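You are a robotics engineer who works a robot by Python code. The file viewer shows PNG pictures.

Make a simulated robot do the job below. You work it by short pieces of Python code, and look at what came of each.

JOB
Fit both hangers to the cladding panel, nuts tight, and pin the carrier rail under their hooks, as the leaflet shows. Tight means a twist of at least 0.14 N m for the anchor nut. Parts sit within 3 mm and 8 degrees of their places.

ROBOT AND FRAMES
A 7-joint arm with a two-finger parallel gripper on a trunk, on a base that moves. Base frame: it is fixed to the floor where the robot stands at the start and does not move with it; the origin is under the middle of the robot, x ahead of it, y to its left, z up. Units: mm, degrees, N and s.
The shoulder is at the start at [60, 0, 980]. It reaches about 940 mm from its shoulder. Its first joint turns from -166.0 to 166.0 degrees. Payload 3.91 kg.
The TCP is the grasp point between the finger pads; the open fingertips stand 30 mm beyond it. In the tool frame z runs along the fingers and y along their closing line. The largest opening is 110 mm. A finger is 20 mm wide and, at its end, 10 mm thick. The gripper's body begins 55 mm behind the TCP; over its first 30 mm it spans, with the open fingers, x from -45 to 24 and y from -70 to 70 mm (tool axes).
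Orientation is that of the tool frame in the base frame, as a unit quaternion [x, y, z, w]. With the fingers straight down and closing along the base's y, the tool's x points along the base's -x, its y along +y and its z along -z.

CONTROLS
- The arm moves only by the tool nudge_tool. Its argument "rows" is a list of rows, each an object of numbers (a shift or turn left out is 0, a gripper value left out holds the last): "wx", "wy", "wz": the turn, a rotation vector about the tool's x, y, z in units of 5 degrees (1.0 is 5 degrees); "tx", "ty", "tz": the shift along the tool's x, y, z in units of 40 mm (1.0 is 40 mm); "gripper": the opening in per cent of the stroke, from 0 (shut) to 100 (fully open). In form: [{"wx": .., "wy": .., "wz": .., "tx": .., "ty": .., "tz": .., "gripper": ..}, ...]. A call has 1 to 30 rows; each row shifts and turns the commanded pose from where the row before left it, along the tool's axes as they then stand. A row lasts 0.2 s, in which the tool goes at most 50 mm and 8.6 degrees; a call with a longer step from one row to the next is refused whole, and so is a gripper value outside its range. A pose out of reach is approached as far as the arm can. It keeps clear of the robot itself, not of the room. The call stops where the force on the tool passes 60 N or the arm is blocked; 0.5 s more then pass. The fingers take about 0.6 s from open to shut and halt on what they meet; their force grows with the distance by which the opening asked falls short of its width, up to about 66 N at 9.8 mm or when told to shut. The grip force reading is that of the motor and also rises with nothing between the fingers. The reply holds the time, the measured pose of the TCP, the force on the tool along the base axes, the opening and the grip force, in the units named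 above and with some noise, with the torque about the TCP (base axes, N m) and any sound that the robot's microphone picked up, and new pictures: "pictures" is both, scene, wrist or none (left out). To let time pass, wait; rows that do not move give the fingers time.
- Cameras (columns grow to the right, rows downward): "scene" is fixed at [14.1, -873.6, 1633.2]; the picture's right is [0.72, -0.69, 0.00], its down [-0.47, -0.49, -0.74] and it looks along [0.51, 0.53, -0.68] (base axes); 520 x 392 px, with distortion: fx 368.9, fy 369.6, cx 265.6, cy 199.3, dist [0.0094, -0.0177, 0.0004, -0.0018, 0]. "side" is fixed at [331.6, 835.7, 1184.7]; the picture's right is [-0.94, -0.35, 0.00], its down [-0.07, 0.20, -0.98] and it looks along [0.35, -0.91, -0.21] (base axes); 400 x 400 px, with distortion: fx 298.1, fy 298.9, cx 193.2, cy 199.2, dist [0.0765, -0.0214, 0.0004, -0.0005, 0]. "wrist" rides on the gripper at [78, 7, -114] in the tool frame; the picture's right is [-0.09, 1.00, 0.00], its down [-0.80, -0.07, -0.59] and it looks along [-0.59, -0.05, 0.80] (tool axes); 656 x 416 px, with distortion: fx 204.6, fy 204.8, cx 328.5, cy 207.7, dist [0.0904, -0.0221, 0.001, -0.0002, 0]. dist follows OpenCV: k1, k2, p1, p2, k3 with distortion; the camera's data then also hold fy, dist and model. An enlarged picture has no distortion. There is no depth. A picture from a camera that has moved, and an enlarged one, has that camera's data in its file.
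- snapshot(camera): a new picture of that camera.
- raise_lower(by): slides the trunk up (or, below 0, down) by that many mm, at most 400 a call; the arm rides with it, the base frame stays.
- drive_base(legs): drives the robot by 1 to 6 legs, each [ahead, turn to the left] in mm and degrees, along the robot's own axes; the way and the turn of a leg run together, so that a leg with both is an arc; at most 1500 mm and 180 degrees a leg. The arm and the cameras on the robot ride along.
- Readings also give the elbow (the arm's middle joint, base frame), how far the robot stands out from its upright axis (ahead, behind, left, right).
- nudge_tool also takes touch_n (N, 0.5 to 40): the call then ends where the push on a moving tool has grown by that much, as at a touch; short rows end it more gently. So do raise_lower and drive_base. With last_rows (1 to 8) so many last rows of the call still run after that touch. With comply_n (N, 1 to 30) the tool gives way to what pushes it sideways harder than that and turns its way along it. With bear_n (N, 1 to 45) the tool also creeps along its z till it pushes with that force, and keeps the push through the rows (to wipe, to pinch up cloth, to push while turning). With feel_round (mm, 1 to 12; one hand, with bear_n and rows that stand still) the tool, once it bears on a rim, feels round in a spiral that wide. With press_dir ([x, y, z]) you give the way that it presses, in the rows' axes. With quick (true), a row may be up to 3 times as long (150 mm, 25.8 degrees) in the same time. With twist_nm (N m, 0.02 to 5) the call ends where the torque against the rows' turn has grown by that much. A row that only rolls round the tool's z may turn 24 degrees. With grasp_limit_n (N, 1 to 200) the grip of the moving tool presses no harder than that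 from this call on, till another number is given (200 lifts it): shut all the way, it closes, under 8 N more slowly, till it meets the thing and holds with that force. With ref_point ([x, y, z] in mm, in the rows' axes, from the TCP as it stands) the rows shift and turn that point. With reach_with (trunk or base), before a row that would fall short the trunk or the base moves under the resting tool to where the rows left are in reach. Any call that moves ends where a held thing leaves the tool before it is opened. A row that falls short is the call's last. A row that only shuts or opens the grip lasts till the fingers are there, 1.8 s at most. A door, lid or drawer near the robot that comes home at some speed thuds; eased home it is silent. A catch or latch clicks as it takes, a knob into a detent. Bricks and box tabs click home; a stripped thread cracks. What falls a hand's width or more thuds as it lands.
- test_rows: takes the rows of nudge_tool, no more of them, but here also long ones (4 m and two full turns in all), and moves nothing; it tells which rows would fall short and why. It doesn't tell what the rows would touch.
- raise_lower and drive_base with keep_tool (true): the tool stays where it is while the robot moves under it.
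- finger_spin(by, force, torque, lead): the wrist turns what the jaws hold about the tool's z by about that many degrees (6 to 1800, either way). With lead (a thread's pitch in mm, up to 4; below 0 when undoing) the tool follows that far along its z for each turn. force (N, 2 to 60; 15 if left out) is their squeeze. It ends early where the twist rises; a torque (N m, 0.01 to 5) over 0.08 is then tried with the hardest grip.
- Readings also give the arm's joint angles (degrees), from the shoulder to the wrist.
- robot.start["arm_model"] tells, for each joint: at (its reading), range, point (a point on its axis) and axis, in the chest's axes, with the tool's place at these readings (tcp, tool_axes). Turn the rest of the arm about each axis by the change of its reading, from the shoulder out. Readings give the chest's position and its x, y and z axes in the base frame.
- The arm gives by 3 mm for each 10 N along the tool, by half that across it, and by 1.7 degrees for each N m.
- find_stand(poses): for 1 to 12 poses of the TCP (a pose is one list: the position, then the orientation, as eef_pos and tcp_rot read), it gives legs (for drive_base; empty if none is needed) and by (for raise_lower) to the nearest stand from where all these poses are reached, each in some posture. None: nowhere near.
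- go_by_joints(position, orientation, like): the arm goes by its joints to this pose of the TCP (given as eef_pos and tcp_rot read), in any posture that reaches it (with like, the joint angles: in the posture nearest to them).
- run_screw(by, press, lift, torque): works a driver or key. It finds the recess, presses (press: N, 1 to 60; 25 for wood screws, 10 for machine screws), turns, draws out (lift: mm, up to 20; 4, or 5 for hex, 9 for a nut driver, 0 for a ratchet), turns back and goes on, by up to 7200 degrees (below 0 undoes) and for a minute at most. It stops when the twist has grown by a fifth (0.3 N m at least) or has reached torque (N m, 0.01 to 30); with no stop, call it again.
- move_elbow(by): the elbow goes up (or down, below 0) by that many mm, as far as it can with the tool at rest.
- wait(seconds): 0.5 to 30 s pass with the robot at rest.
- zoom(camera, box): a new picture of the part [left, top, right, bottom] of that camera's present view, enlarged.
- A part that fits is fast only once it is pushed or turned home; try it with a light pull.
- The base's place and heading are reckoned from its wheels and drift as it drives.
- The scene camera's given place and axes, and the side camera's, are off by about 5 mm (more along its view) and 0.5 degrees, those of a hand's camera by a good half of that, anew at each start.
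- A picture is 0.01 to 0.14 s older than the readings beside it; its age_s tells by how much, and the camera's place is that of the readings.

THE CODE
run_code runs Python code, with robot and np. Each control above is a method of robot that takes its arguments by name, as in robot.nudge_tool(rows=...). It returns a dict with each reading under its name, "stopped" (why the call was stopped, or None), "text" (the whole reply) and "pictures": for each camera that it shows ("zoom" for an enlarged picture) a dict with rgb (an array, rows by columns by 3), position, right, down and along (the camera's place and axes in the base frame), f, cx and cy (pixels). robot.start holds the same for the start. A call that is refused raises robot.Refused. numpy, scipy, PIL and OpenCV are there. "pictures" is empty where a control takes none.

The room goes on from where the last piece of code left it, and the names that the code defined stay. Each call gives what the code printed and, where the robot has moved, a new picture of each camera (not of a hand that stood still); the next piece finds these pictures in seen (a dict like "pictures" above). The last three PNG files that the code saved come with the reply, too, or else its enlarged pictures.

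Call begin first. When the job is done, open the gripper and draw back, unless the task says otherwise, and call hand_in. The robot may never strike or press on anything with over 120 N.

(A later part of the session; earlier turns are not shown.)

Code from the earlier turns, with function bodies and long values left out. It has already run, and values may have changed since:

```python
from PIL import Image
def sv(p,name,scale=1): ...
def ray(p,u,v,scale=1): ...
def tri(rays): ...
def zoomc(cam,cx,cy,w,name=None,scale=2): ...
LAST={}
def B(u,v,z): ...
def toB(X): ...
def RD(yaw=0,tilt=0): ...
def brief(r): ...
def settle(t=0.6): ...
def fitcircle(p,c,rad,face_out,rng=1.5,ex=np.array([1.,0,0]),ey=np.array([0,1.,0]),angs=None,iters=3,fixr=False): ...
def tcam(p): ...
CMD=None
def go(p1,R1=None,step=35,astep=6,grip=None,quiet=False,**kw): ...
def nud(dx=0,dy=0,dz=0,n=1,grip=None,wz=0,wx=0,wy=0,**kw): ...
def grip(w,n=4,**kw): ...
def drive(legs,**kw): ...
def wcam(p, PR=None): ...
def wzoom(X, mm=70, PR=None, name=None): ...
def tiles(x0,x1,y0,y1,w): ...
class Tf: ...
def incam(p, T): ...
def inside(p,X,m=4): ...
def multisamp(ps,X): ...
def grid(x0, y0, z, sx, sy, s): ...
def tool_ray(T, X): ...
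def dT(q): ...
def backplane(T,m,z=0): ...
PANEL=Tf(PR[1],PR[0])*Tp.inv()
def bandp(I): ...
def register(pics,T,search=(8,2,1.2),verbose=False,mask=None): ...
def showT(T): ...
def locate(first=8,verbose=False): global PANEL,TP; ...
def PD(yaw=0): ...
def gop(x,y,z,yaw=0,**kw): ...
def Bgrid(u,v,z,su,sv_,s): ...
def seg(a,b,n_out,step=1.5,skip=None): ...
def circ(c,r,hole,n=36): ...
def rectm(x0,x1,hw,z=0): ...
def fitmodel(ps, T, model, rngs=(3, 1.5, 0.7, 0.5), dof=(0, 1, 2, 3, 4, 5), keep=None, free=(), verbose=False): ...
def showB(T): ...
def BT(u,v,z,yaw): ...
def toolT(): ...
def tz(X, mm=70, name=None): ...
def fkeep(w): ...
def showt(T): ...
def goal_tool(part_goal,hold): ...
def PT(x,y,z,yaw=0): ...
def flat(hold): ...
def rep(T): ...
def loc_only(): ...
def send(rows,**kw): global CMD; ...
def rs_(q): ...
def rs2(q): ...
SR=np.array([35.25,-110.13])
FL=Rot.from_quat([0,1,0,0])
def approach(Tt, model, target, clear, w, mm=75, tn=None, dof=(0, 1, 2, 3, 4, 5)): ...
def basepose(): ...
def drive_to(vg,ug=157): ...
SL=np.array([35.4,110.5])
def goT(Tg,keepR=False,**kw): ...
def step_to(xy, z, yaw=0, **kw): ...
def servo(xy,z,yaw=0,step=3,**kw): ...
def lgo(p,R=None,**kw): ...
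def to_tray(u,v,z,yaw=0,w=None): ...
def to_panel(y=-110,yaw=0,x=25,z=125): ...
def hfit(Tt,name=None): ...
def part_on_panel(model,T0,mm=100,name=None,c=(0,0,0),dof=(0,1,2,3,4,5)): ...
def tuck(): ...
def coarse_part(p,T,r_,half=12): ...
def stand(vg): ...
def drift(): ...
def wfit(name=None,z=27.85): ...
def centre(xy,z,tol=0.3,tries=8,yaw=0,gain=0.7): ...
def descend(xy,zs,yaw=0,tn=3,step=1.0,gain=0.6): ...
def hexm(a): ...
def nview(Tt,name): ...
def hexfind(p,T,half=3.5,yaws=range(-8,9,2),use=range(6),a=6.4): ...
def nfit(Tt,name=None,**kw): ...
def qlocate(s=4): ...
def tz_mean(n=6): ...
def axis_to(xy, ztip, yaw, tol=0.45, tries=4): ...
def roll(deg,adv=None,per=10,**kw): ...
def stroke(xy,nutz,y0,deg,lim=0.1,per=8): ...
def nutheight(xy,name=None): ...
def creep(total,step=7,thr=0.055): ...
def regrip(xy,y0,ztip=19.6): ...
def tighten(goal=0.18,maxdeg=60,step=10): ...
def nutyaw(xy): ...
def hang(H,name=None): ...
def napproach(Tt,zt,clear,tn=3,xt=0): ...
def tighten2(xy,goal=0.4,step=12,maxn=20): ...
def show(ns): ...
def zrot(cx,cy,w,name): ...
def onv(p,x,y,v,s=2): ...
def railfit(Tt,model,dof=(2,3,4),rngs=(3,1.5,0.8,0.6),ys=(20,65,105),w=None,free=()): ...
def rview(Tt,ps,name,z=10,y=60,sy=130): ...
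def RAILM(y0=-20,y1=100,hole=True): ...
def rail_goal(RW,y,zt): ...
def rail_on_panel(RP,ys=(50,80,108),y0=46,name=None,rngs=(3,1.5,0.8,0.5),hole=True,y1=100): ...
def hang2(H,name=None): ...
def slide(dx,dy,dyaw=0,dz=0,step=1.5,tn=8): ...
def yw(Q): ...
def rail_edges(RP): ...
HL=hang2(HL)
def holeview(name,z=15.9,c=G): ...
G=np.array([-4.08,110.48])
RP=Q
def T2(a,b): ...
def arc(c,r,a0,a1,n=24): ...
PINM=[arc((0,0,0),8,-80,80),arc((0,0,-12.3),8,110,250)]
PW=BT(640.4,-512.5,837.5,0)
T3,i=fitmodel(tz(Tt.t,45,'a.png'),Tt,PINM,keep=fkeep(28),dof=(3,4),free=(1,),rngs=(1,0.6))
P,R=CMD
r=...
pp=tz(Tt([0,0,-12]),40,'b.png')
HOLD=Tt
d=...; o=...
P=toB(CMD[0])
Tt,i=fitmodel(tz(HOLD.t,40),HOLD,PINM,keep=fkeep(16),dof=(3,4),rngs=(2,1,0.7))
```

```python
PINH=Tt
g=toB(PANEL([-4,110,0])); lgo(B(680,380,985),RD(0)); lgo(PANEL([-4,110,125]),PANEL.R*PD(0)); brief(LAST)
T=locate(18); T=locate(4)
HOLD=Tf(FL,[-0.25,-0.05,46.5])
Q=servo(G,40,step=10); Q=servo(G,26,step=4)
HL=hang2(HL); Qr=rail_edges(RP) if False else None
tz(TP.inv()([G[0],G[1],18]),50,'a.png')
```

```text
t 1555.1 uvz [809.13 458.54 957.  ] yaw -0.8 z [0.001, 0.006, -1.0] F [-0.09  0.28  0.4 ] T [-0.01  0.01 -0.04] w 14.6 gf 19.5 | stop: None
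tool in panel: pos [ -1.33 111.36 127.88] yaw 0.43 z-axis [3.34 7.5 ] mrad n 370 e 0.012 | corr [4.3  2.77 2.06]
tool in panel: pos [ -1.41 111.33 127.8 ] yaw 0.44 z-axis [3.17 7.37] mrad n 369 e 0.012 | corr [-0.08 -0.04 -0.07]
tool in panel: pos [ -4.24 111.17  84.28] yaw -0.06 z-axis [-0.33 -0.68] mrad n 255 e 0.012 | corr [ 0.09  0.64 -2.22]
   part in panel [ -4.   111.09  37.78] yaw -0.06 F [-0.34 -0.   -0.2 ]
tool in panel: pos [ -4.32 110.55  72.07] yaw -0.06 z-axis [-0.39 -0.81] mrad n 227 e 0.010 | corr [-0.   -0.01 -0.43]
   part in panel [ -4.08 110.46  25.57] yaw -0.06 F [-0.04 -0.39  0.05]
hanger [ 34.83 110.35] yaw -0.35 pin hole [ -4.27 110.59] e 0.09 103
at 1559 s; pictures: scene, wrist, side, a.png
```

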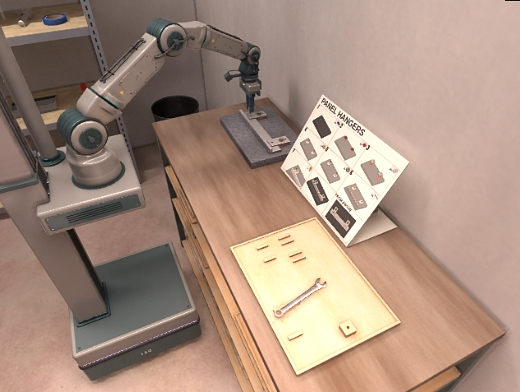

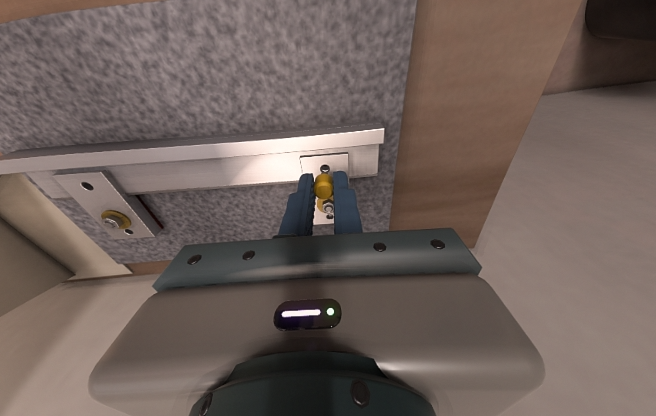

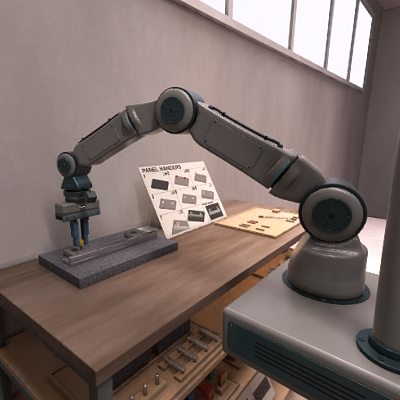

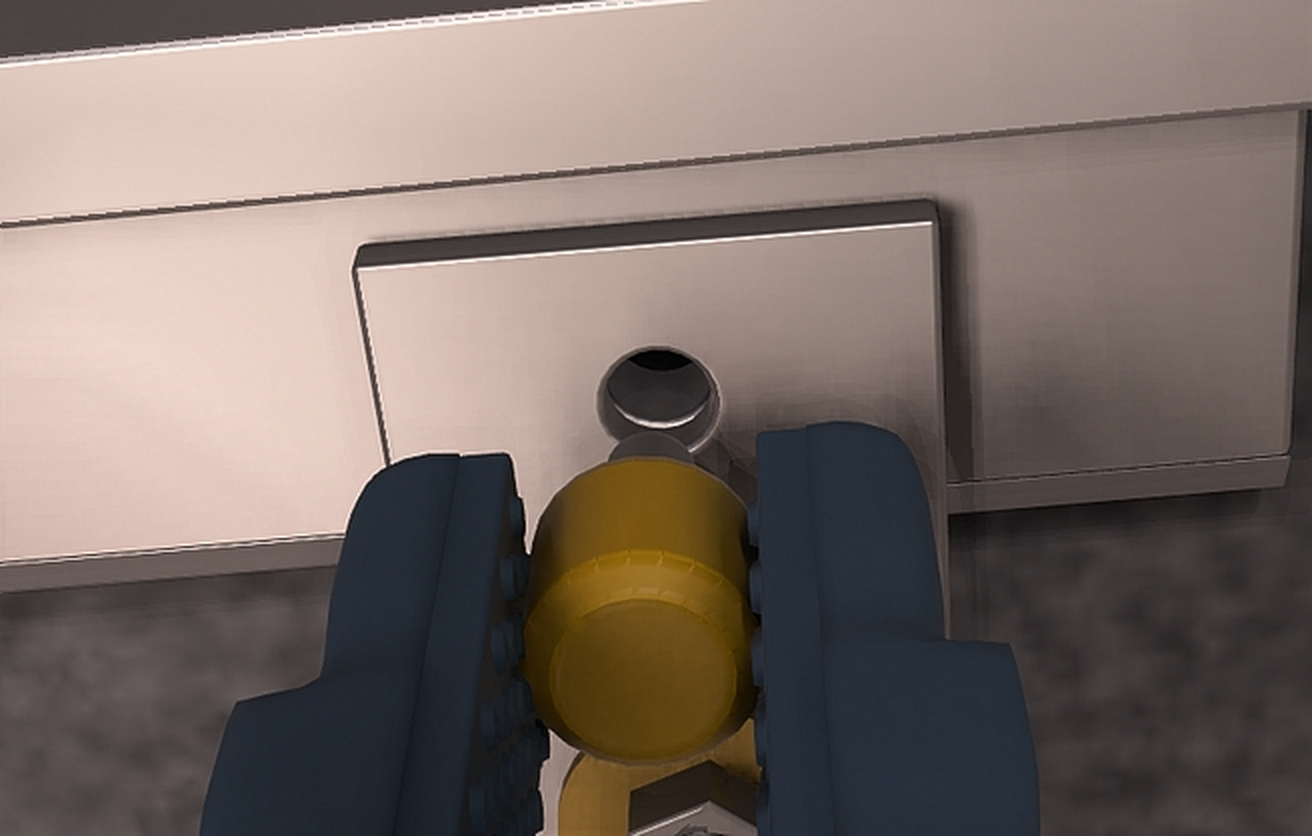

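```python
Q=servo(G,19,step=2); Q=centre(G,18.5,tol=0.35); tz(TP.inv()([G[0],G[1],18]),40,'a.png')
Q=descend(G,[16,14,12,10,8,6,4],tn=4); tz(TP.inv()([G[0],G[1],18]),40,'b.png')
```

```text
tool in panel: pos [ -4.3  110.14  66.09] yaw -0.06 z-axis [-0.33 -0.74] mrad n 214 e 0.011 | corr [ 0.01 -0.42  0.59]
   part in panel [ -4.07 110.06  19.59] yaw -0.06 F [0.02 0.05 0.13]
tool in panel: pos [ -4.17 110.32  64.88] yaw -0.06 z-axis [-0.32 -0.8 ] mrad n 211 e 0.010 | corr [ 0.14 -0.12 -0.12]
   part in panel [ -3.94 110.23  18.38] yaw -0.06 F [ 0.14 -0.07 -0.22]
tool in panel: pos [ -3.96 110.57  63.05] yaw -0.06 z-axis [-0.32 -0.81] mrad n 206 e 0.010 | corr [0.29 0.1  0.55]
   part in panel [ -3.73 110.48  16.55] yaw -0.06 F [ 0.07  0.1  -0.05]
tool in panel: pos [ -3.72 110.85  60.65] yaw -0.06 z-axis [-0.29 -0.78] mrad n 202 e 0.011 | corr [0.46 0.28 0.15]
   part in panel [ -3.48 110.77  14.15] yaw -0.06 F [-0.11  0.22 -0.25]
tool in panel: pos [ -4.64 110.59  58.56] yaw -0.06 z-axis [ 0.45 -1.1 ] mrad n 199 e 0.010 | corr [-0.57 -0.09  0.06]
   part in panel [ -4.37 110.49  12.06] yaw -0.06 F [ 0.9  -0.34  0.01]
tool in panel: pos [ -4.16 111.42  56.02] yaw -0.05 z-axis [-0.37 -0.86] mrad n 189 e 0.011 | corr [ 0.3   0.83 -0.48]
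   part in panel [ -3.93 111.33   9.52] yaw -0.05 F [-0.07  0.08 -0.  ]
tool in panel: pos [ -4.43 110.73  54.54] yaw -0.06 z-axis [-0.32 -0.86] mrad n 187 e 0.011 | corr [-0.17 -0.18  0.04]
   part in panel [ -4.19 110.64   8.04] yaw -0.06 F [-0.2   0.06 -0.14]
tool in panel: pos [ -4.25 110.98  52.71] yaw -0.05 z-axis [-0.39 -0.87] mrad n 183 e 0.011 | corr [0.11 0.34 0.21]
   part in panel [ -4.02 110.89   6.21] yaw -0.05 F [-0.1   0.4   0.06]
tool in panel: pos [ -4.49 110.33  50.16] yaw -0.06 z-axis [-0.4  -0.86] mrad n 180 e 0.011 | corr [-0.21 -0.41 -0.34]
   part in panel [ -4.26 110.24   3.66] yaw -0.06 F [-0.43  0.13 -0.42]
at 1572 s; pictures: scene, wrist, side, a.png, b.png
```

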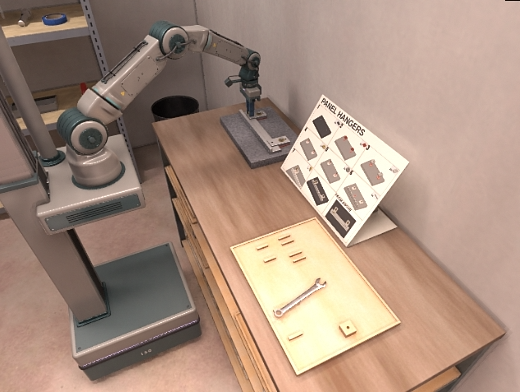

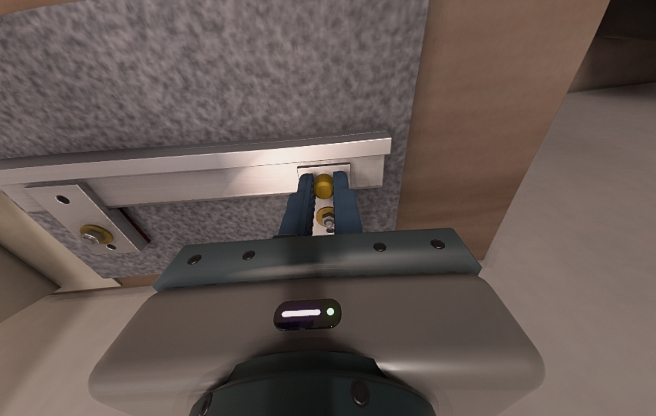

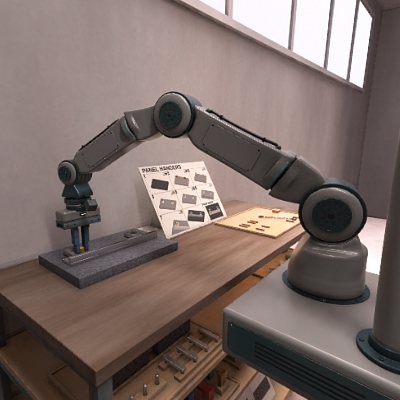

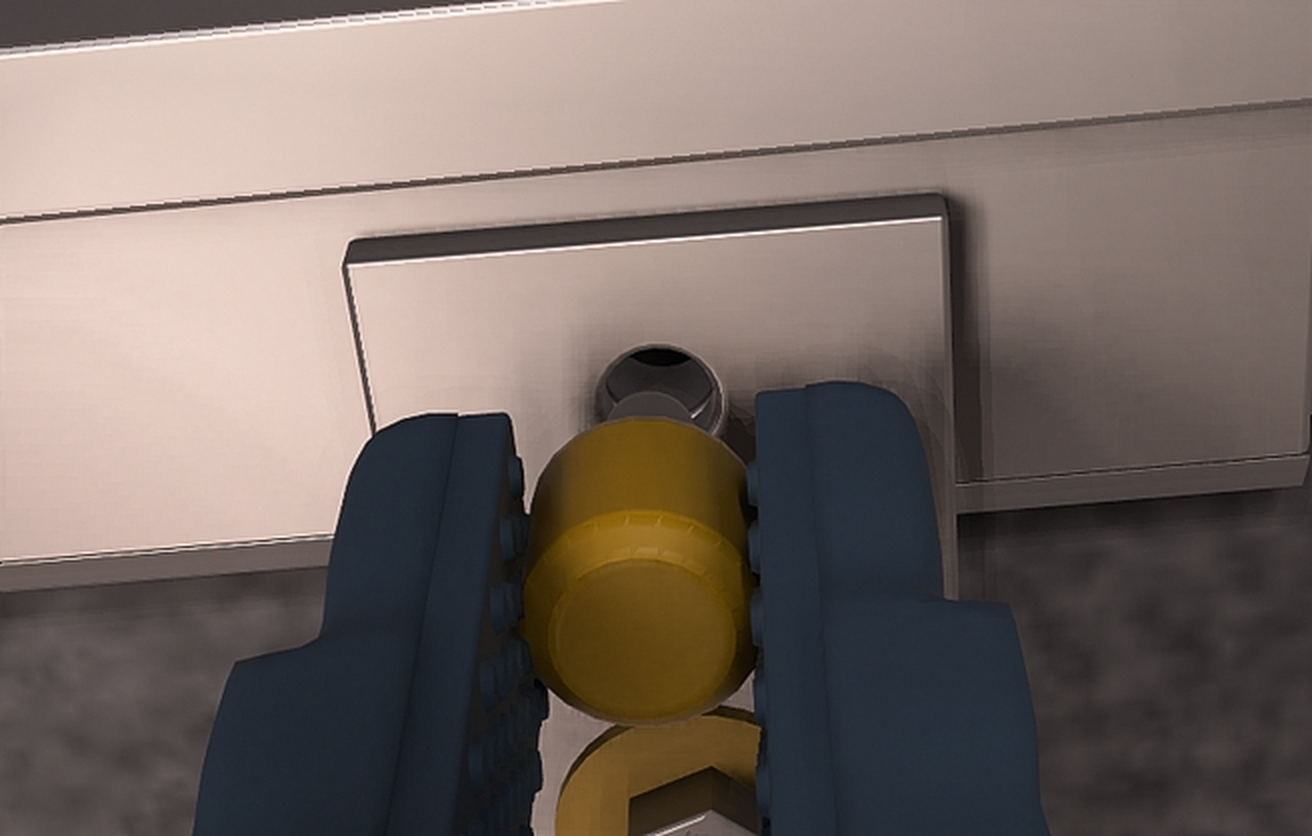

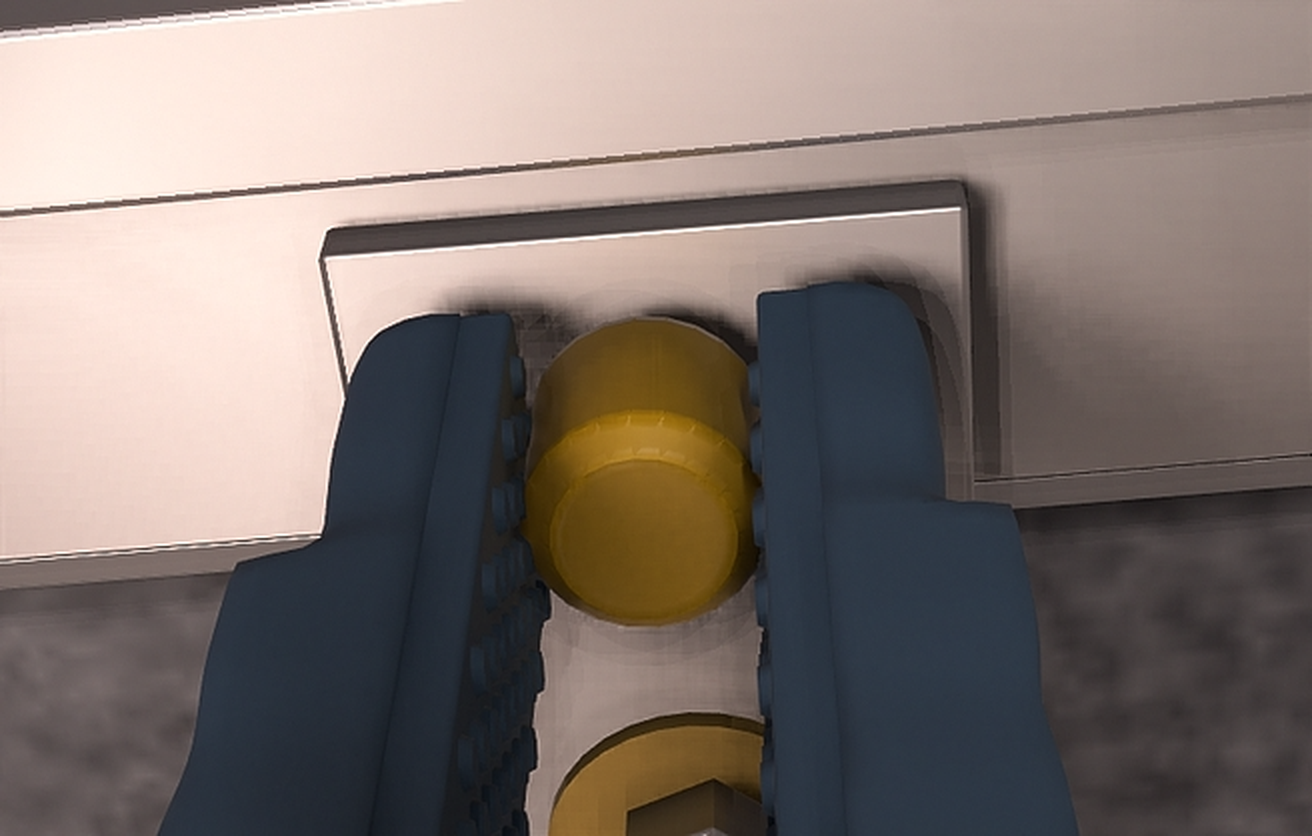

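```python
for k in range(10):
    r=nud(dz=0.7,n=2,touch_n=8); qlocate(); F=PANEL.R.inv().apply(LAST['mean force']); print(TP.t,F,r['stopped'],[l for l in r['text'].split('\n') if 'sound' in l or 'heard' in l])
    if F[2]>6: break
Tt,i=fitmodel(tz(PINH.t,40,'a.png'),PINH,PINM,keep=fkeep(16),dof=(3,4),rngs=(2,1,0.7)); print(showt(Tt),i)
```

```text
[ -4.49 110.34  50.17] [-0.36  0.3  -0.09] None []
[ -4.4  110.47  48.98] [-0.06  0.41 -0.47] None []
[ -4.4  110.47  48.99] [ 0.34 -0.16  0.26] None []
[ -4.62 109.9   47.68] [ 0.7   0.43 -0.36] None []
[ -4.49 109.94  47.45] [ 0.45 -0.1   0.13] None []
[ -4.5  110.01  47.49] [-0.07  0.23  0.24] None []
[ -4.42 110.11  46.29] [ 0.24  0.16 -0.01] None []
[ -4.39 110.16  45.91] [-0.35  0.19  1.84] None []
[ -4.39 110.17  45.91] [ 0.53 -0.1   2.25] None []
[ -4.39 110.18  45.91] [ 0.05 -0.19  2.83] None []
xyz [-0.   -0.21 18.5 ] ypr [0. 0. 0.] {'n': 29, 'med': 0.0395920046293058, 'off': array([0., 0.]), 'grp': [-0.41, -0.02]}
at 1584 s; pictures: scene, wrist, side, a.png
```

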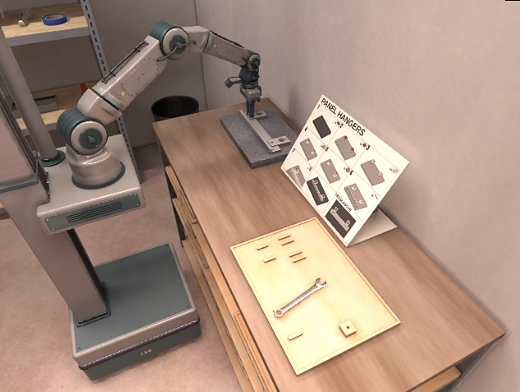

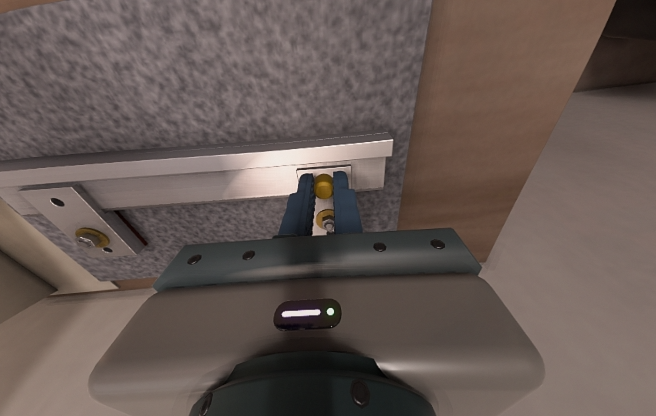

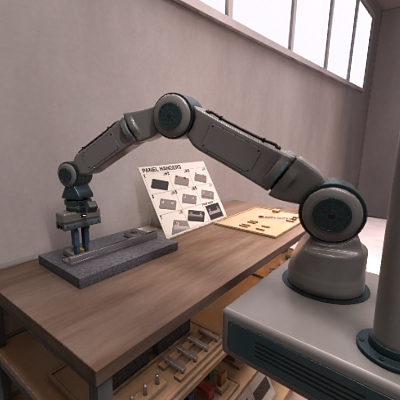

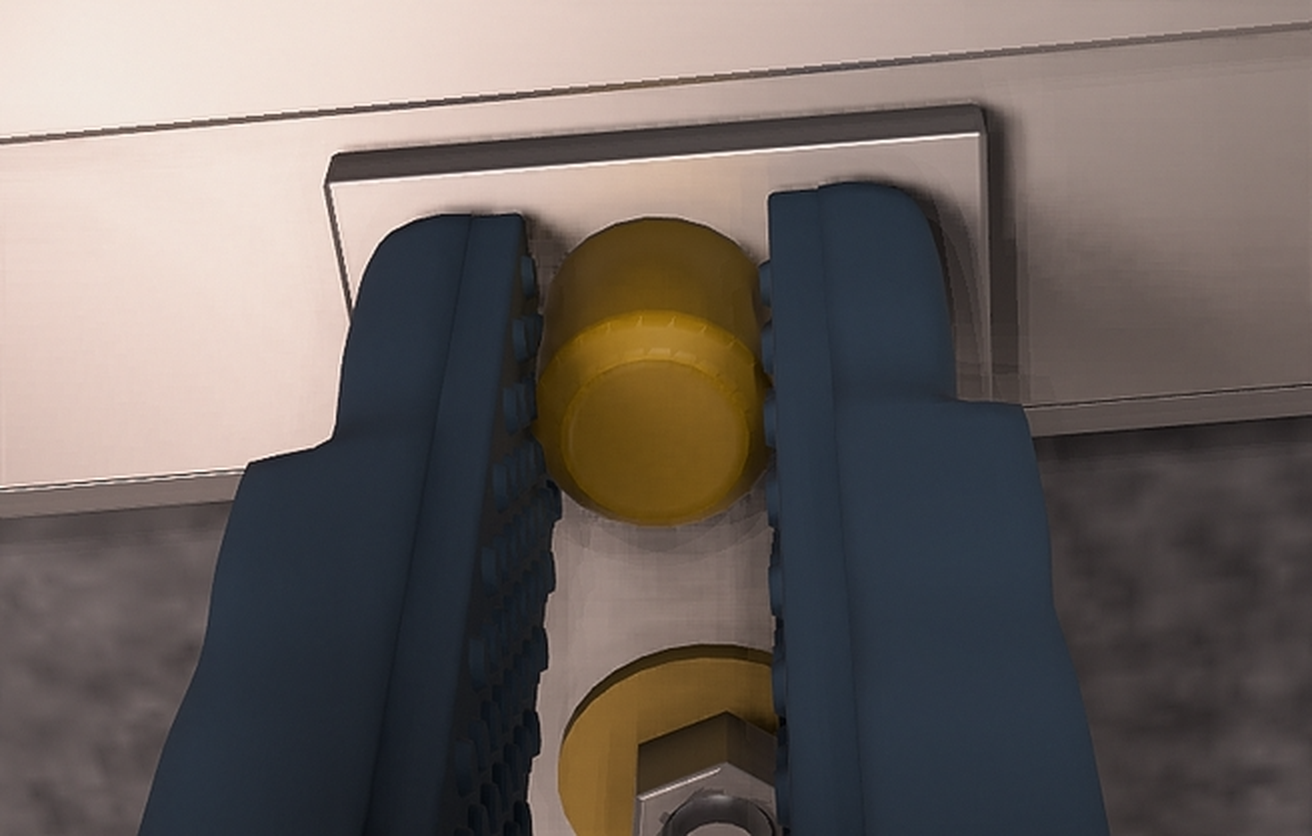

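```python
nud(dz=-1.2,n=2); r=grip(30,n=8); print([l for l in r['text'].split('\n') if 'sound' in l or 'heard' in l]); qlocate(); print(TP.t,LAST['mean force'])
P,R=CMD; go(P+[0,0,28],step=6,quiet=True); qlocate()
pA=incam(tz(TP.inv()([G[0],G[1],24]),40,'a.png'),TP)
gop(70,104,80,0,quiet=True); qlocate(); pB=incam(tz(TP.inv()([G[0],G[1],24]),40,'b.png'),TP); print(TP.t)
gop(-50,110,85,0,quiet=True); grip(80,n=5); qlocate(); pC=incam(tz(TP.inv()([G[0],G[1],24]),40,'c.png'),TP)
```

```text
[]
[ -4.29 110.34  45.76] [-0.04, 0.08, 0.03]
[ 70.4  105.18  78.84]
at 1595 s; pictures: scene, wrist, side, a.png, b.png, c.png
```

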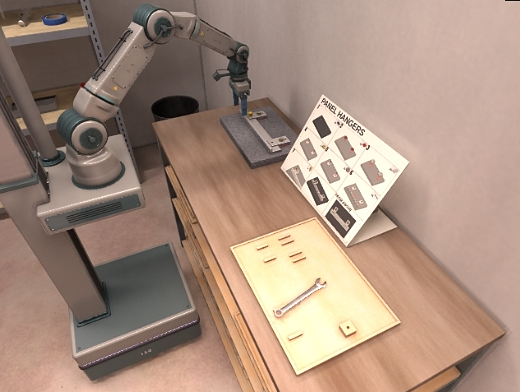

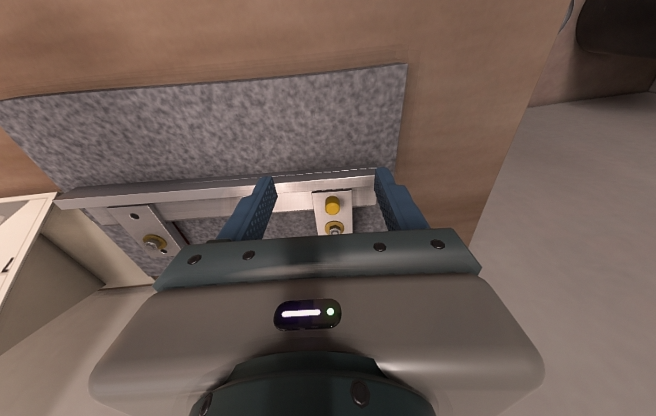

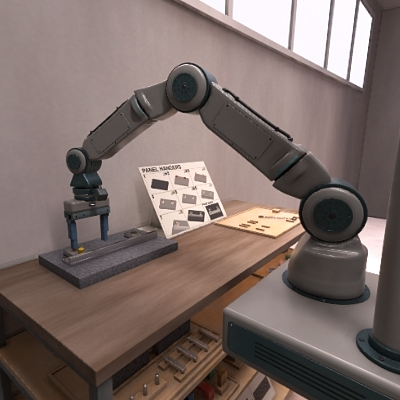

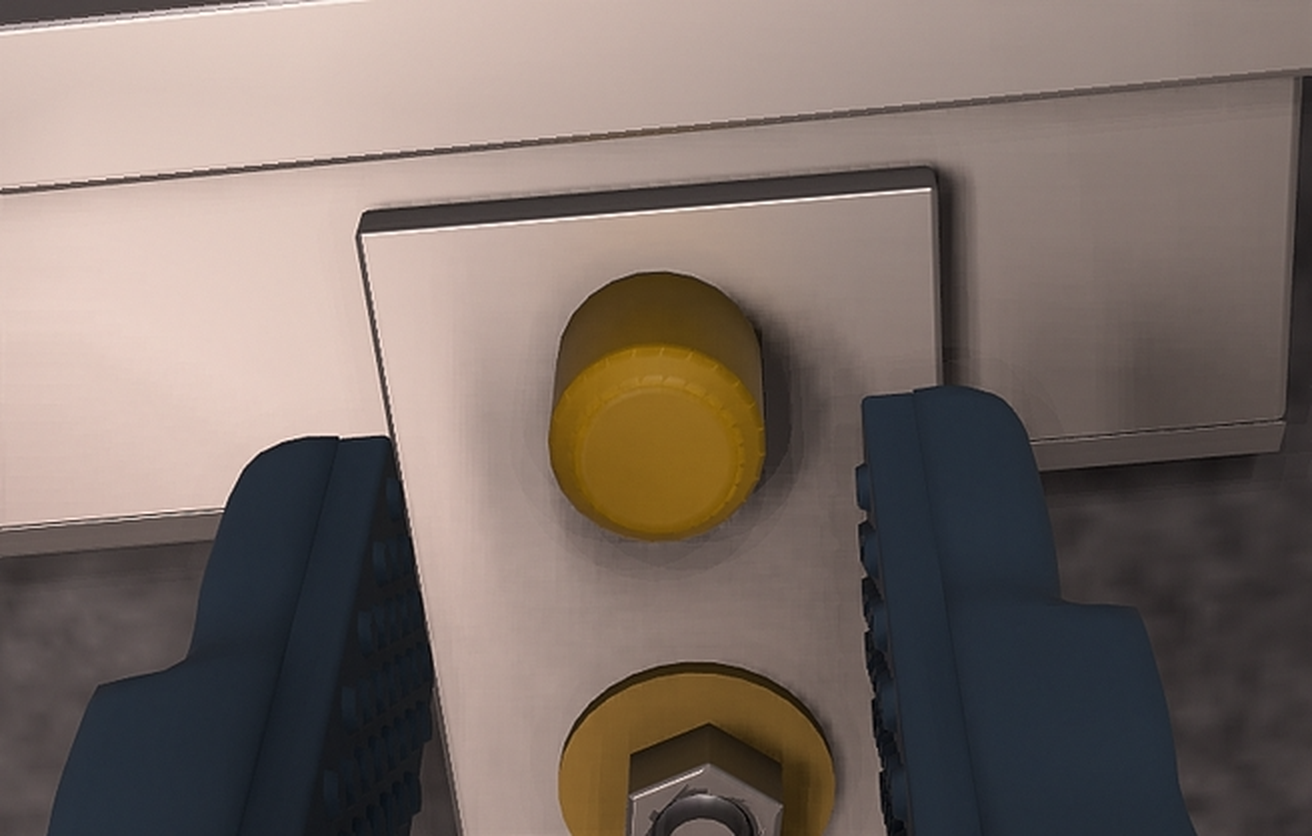

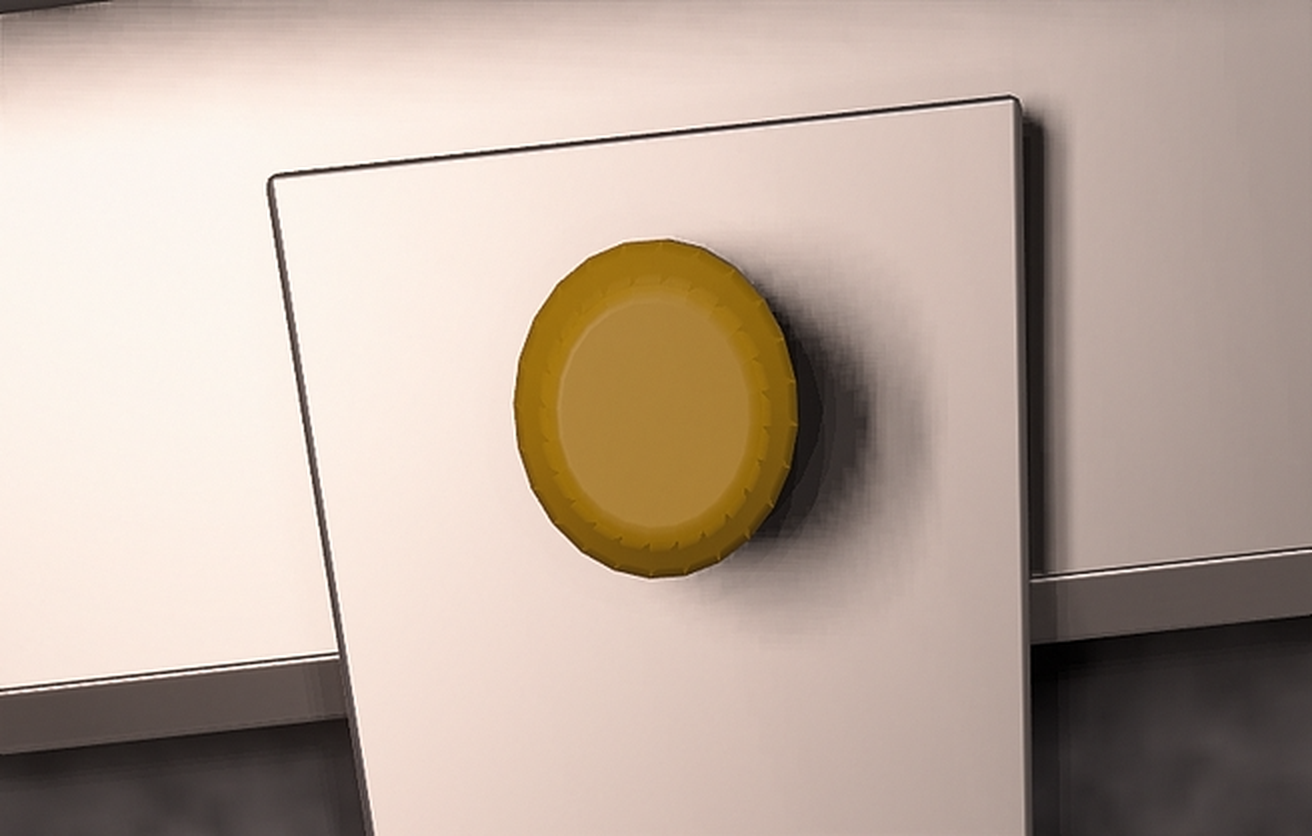

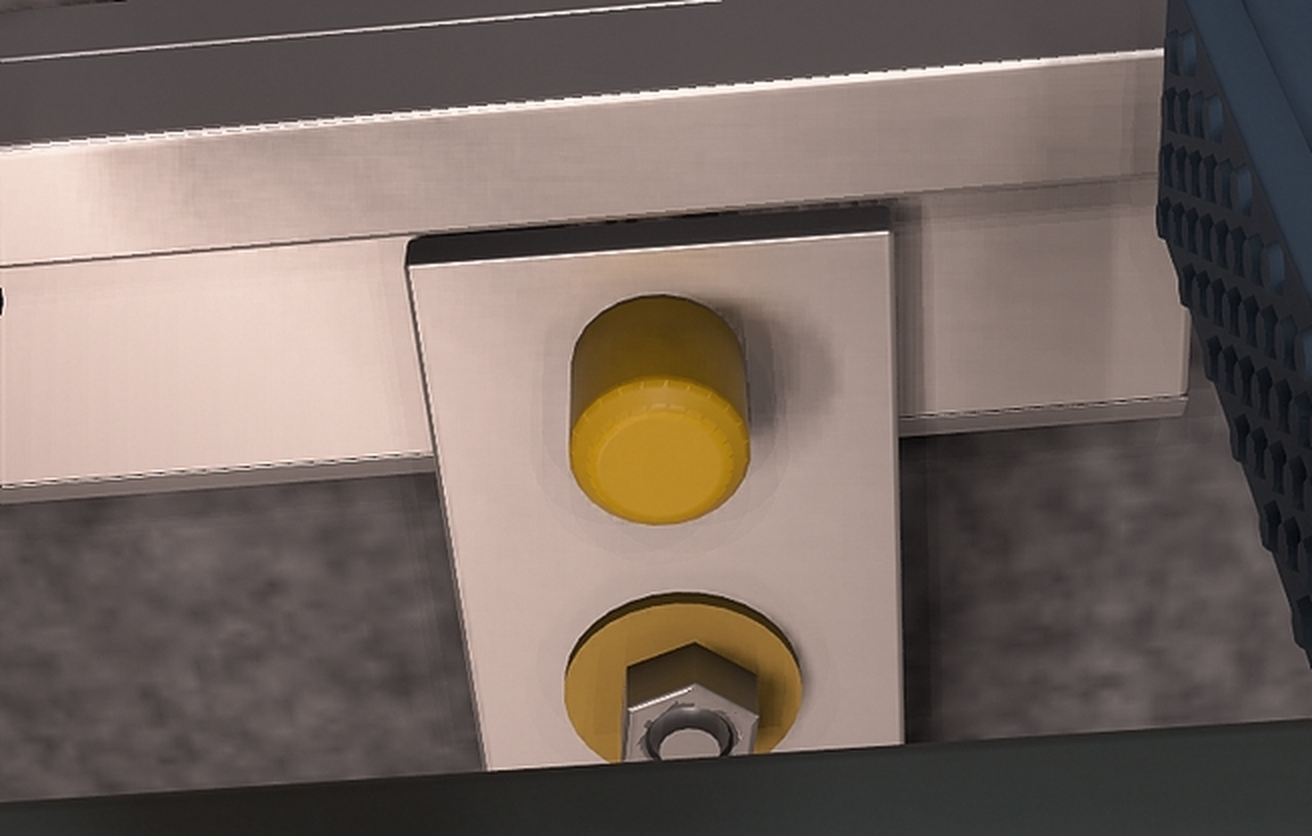

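```python
Pp=PT(G[0],G[1],28.5,0)
def mixfit():
    # foot arc in the two slant views, shoulder ring in the view from above
    T,i=fitmodel([pA,pC],Pp,PINM,dof=(3,4,5),rngs=(2,1,0.6)); print('slant',T.t,i)
    c,rad,e=fitcircle(pB,[G[0],G[1],T.t[2]],8,True); print('from above',c,rad,e)
    for p,px in((pA,(658,272)),(pC,(659,295))):
        o,d=ray(p,*px,2); print('foot',o+d*((c[0]-8-o[0])/d[0]))
    print('top',tri([ray(pA,656,463,2),ray(pB,654,409,2),ray(pC,660,466,2)]))
mixfit()
grip(30,n=5); gop(25,110,80,0,quiet=True); qlocate(); HL=hang2(HL)
gop(35.4,110.5,68,-9,quiet=True); qlocate(); T=nutyaw(SL); nview(T,'a.png')
```

```text
slant [ -5.09 110.72  30.56] {'n': 96, 'med': 0.0907803555675977, 'off': array([0., 0.]), 'grp': [-0.02, 0.05]}
from above [ -4.13 110.66  30.56] 7.920553756596323 0.02780660077353625
foot [-12.13 111.36  16.24]
foot [-12.13 111.43  16.22]
top (array([ -4.36, 110.66,  31.83]), [0.24, 0.08, 0.19])
hanger [ 34.91 110.31] yaw -0.33 pin hole [ -4.19 110.54] e 0.10 146
nut [ 35.3  110.75  24.2 ] yaw -9.0
at 1602 s; pictures: scene, wrist, side, a.png
```

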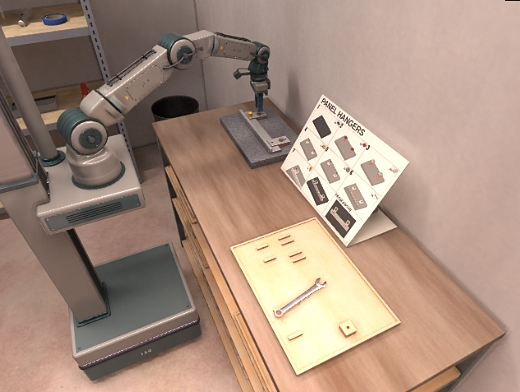

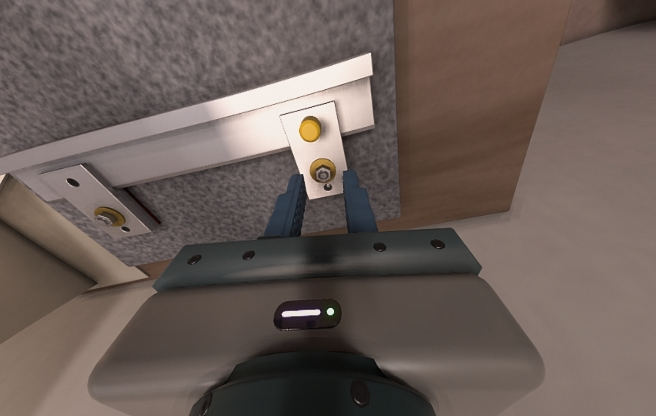

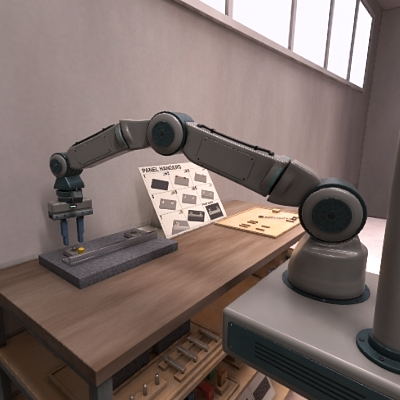

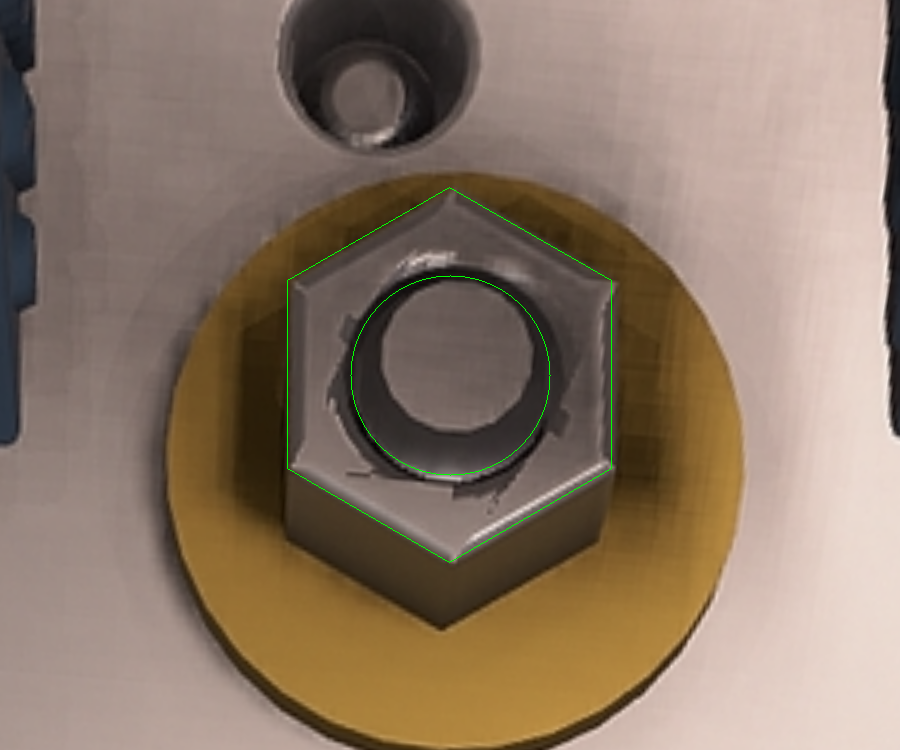

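```python
P,R=CMD; go(P+[0,0,40],quiet=True); gop(25,-105,90,0,quiet=True); qlocate(8)
HR=hang2(PT(35.6,-110.06,15.9,-0.2))
gop(35.25,-110.13,68,-14,quiet=True); qlocate(); T=nutyaw(SR)
P,R=CMD; go(P+[0,0,50],quiet=True); gop(55,0,150,0,quiet=True); qlocate(8)
Tt=TP.inv()*RP
m=[seg((-22.62,-150,26),(-22.62,150,26),(1,0,0),step=3),seg((12,-80,10),(12,80,10),(1,0,0),step=3),seg((-18,159.5,10),(10,159.5,10),(0,1,0)),seg((-18,-159.5,10),(10,-159.5,10),(0,-1,0))]
ps=[tcam(p) for p in tiles(100,560,20,200,150)]
Tt,i=fitmodel(ps,Tt,m,dof=(2,3,4),rngs=(2,1,0.7)); Q=TP*Tt; print('rail',Q.t,'yaw %.2f'%yw(Q),i)
I=multisamp([incam(p,TP) for p in ps],grid(10,0,14,150,380,0.3))[0].astype(np.uint8); Image.fromarray(I).save('a.png')
```

```text
hanger [  35.43 -110.01] yaw -0.19 pin hole [  -3.67 -109.88] e 0.10 190
nut [  35.4  -110.08   24.2 ] yaw -16.5
rail [-3.65 -0.29  0.  ] yaw 0.27 {'n': 399, 'med': 0.05723959403927381, 'off': array([0., 0., 0., 0.]), 'grp': [0.02, -0.03, 0.57, 0.01]}
at 1609 s; pictures: scene, wrist, side, a.png
```

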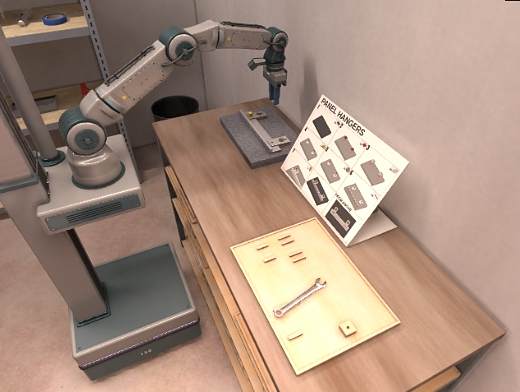

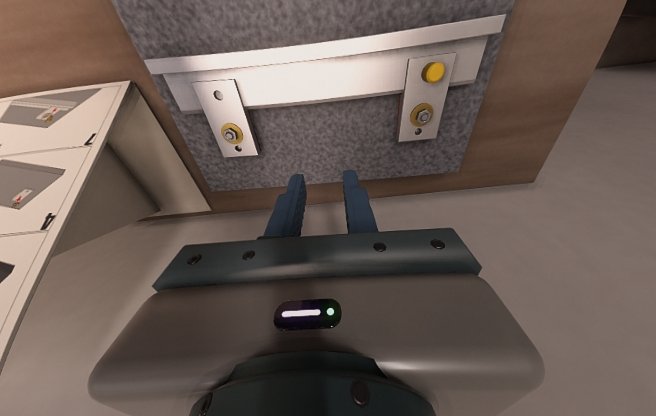

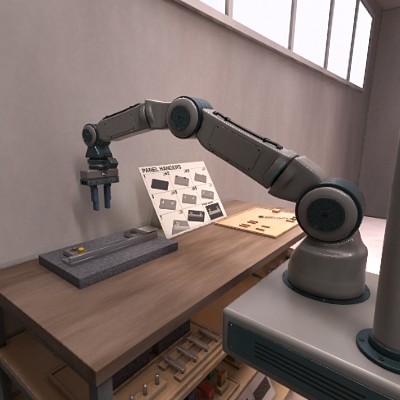

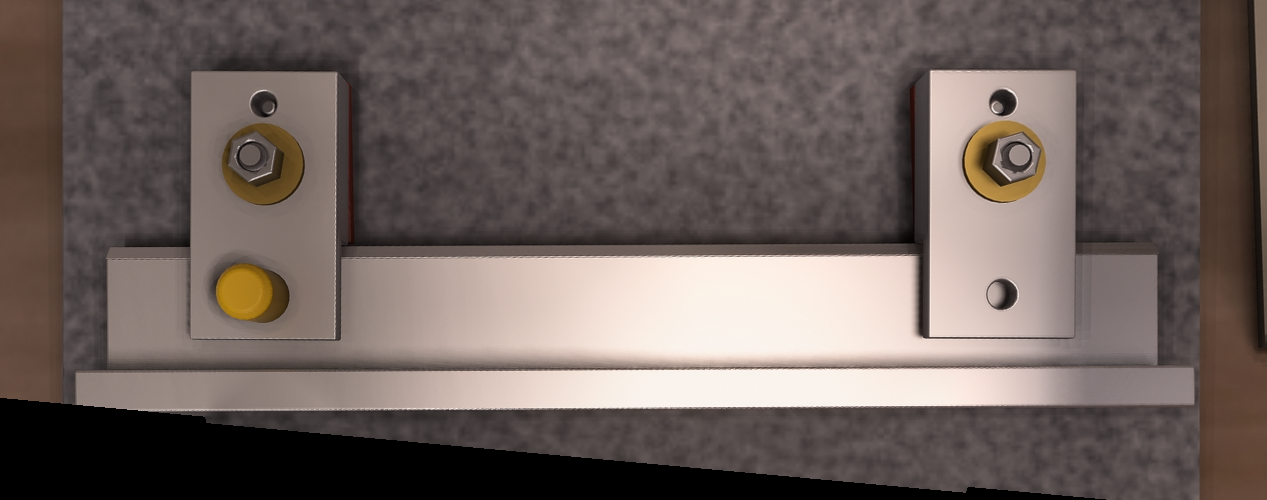

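```python
P=toB(CMD[0]); lgo(B(P[0]-60,P[1],1020),RD(0),grip=100); tuck(); r=settle(3); brief(r)
p=robot.snapshot(camera='scene')['pictures']['scene']; sv(p,'a.png',2)
zoomc('scene',258,135,110,'b.png'); zoomc('side',120,245,170,'c.png')
```

```text
t 1616.3 uvz [ 560.96  263.96 1001.3 ] yaw -0.2 z [-0.0, 0.002, -1.0] F [0.02 0.07 0.1 ] T [0.   0.02 0.01] w 110.1 gf 0.0 | stop: None
at 1616 s; pictures: scene, wrist, side, a.png, b.png, c.png
```

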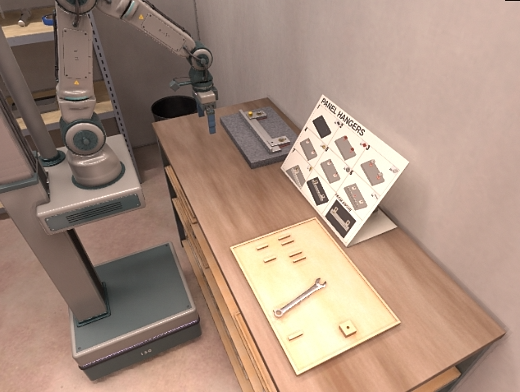

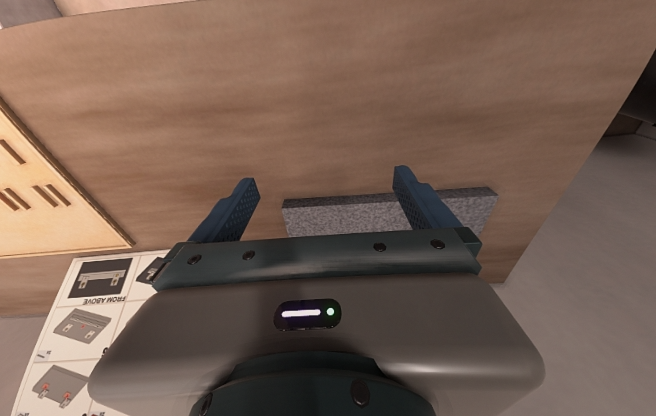

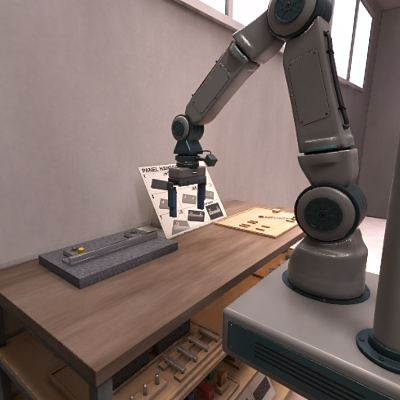

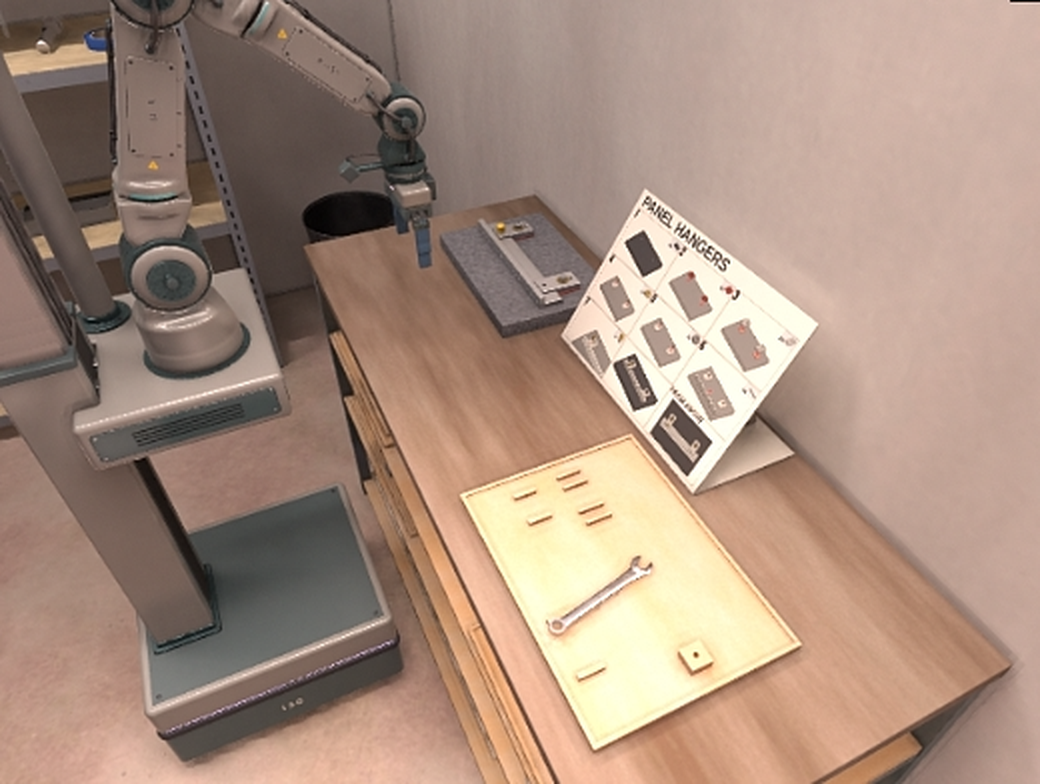

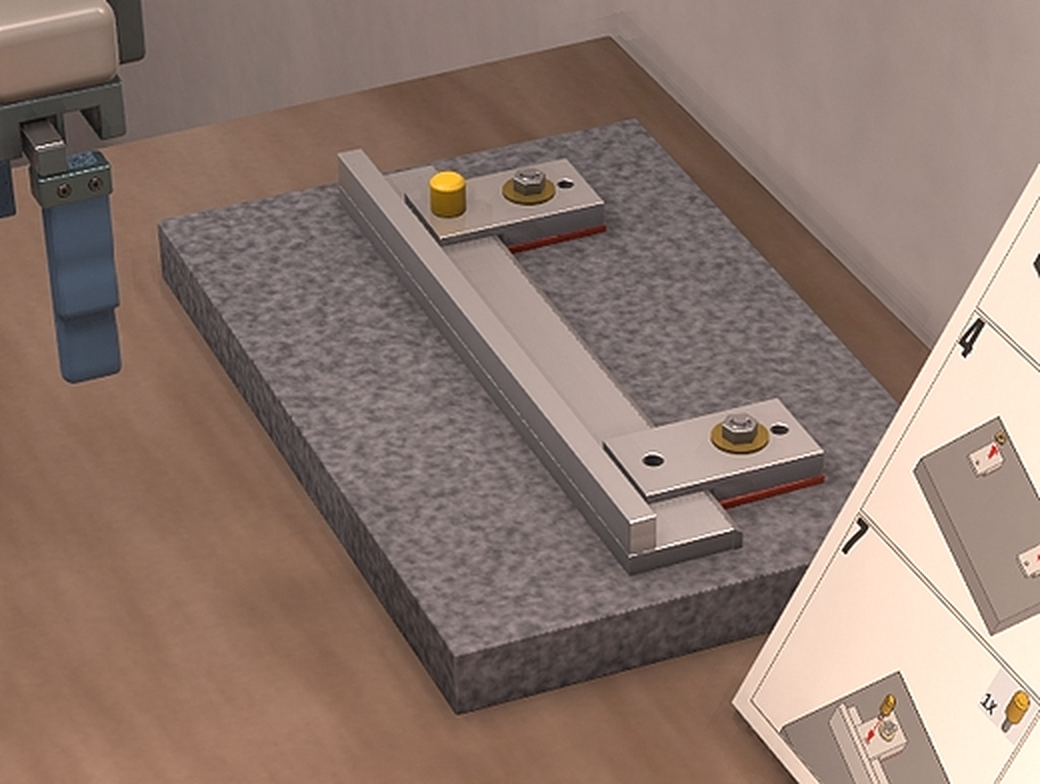

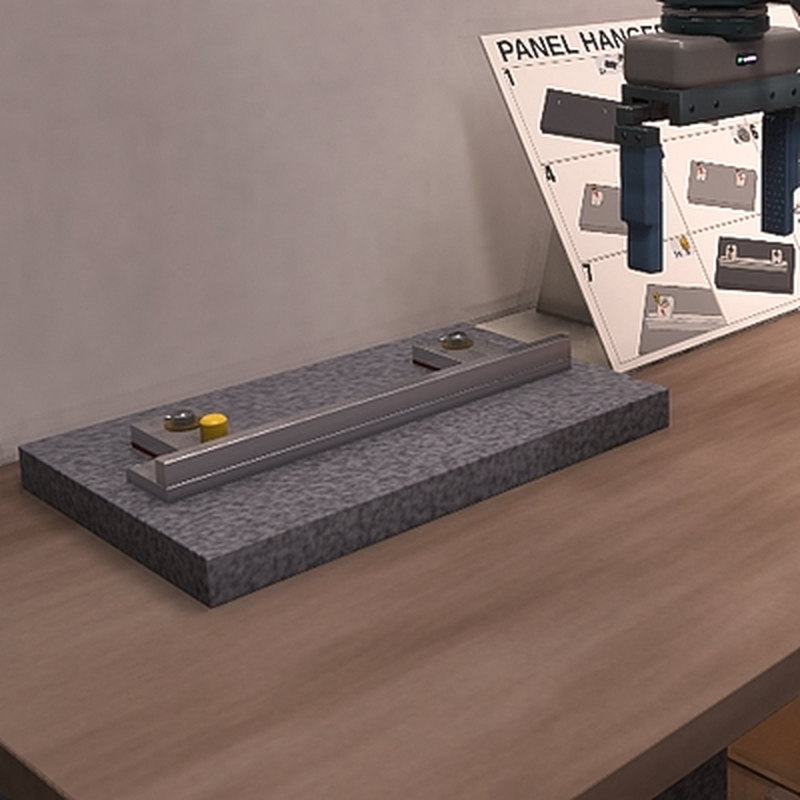

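Request:
hand_in()

```text
Handed in.
```

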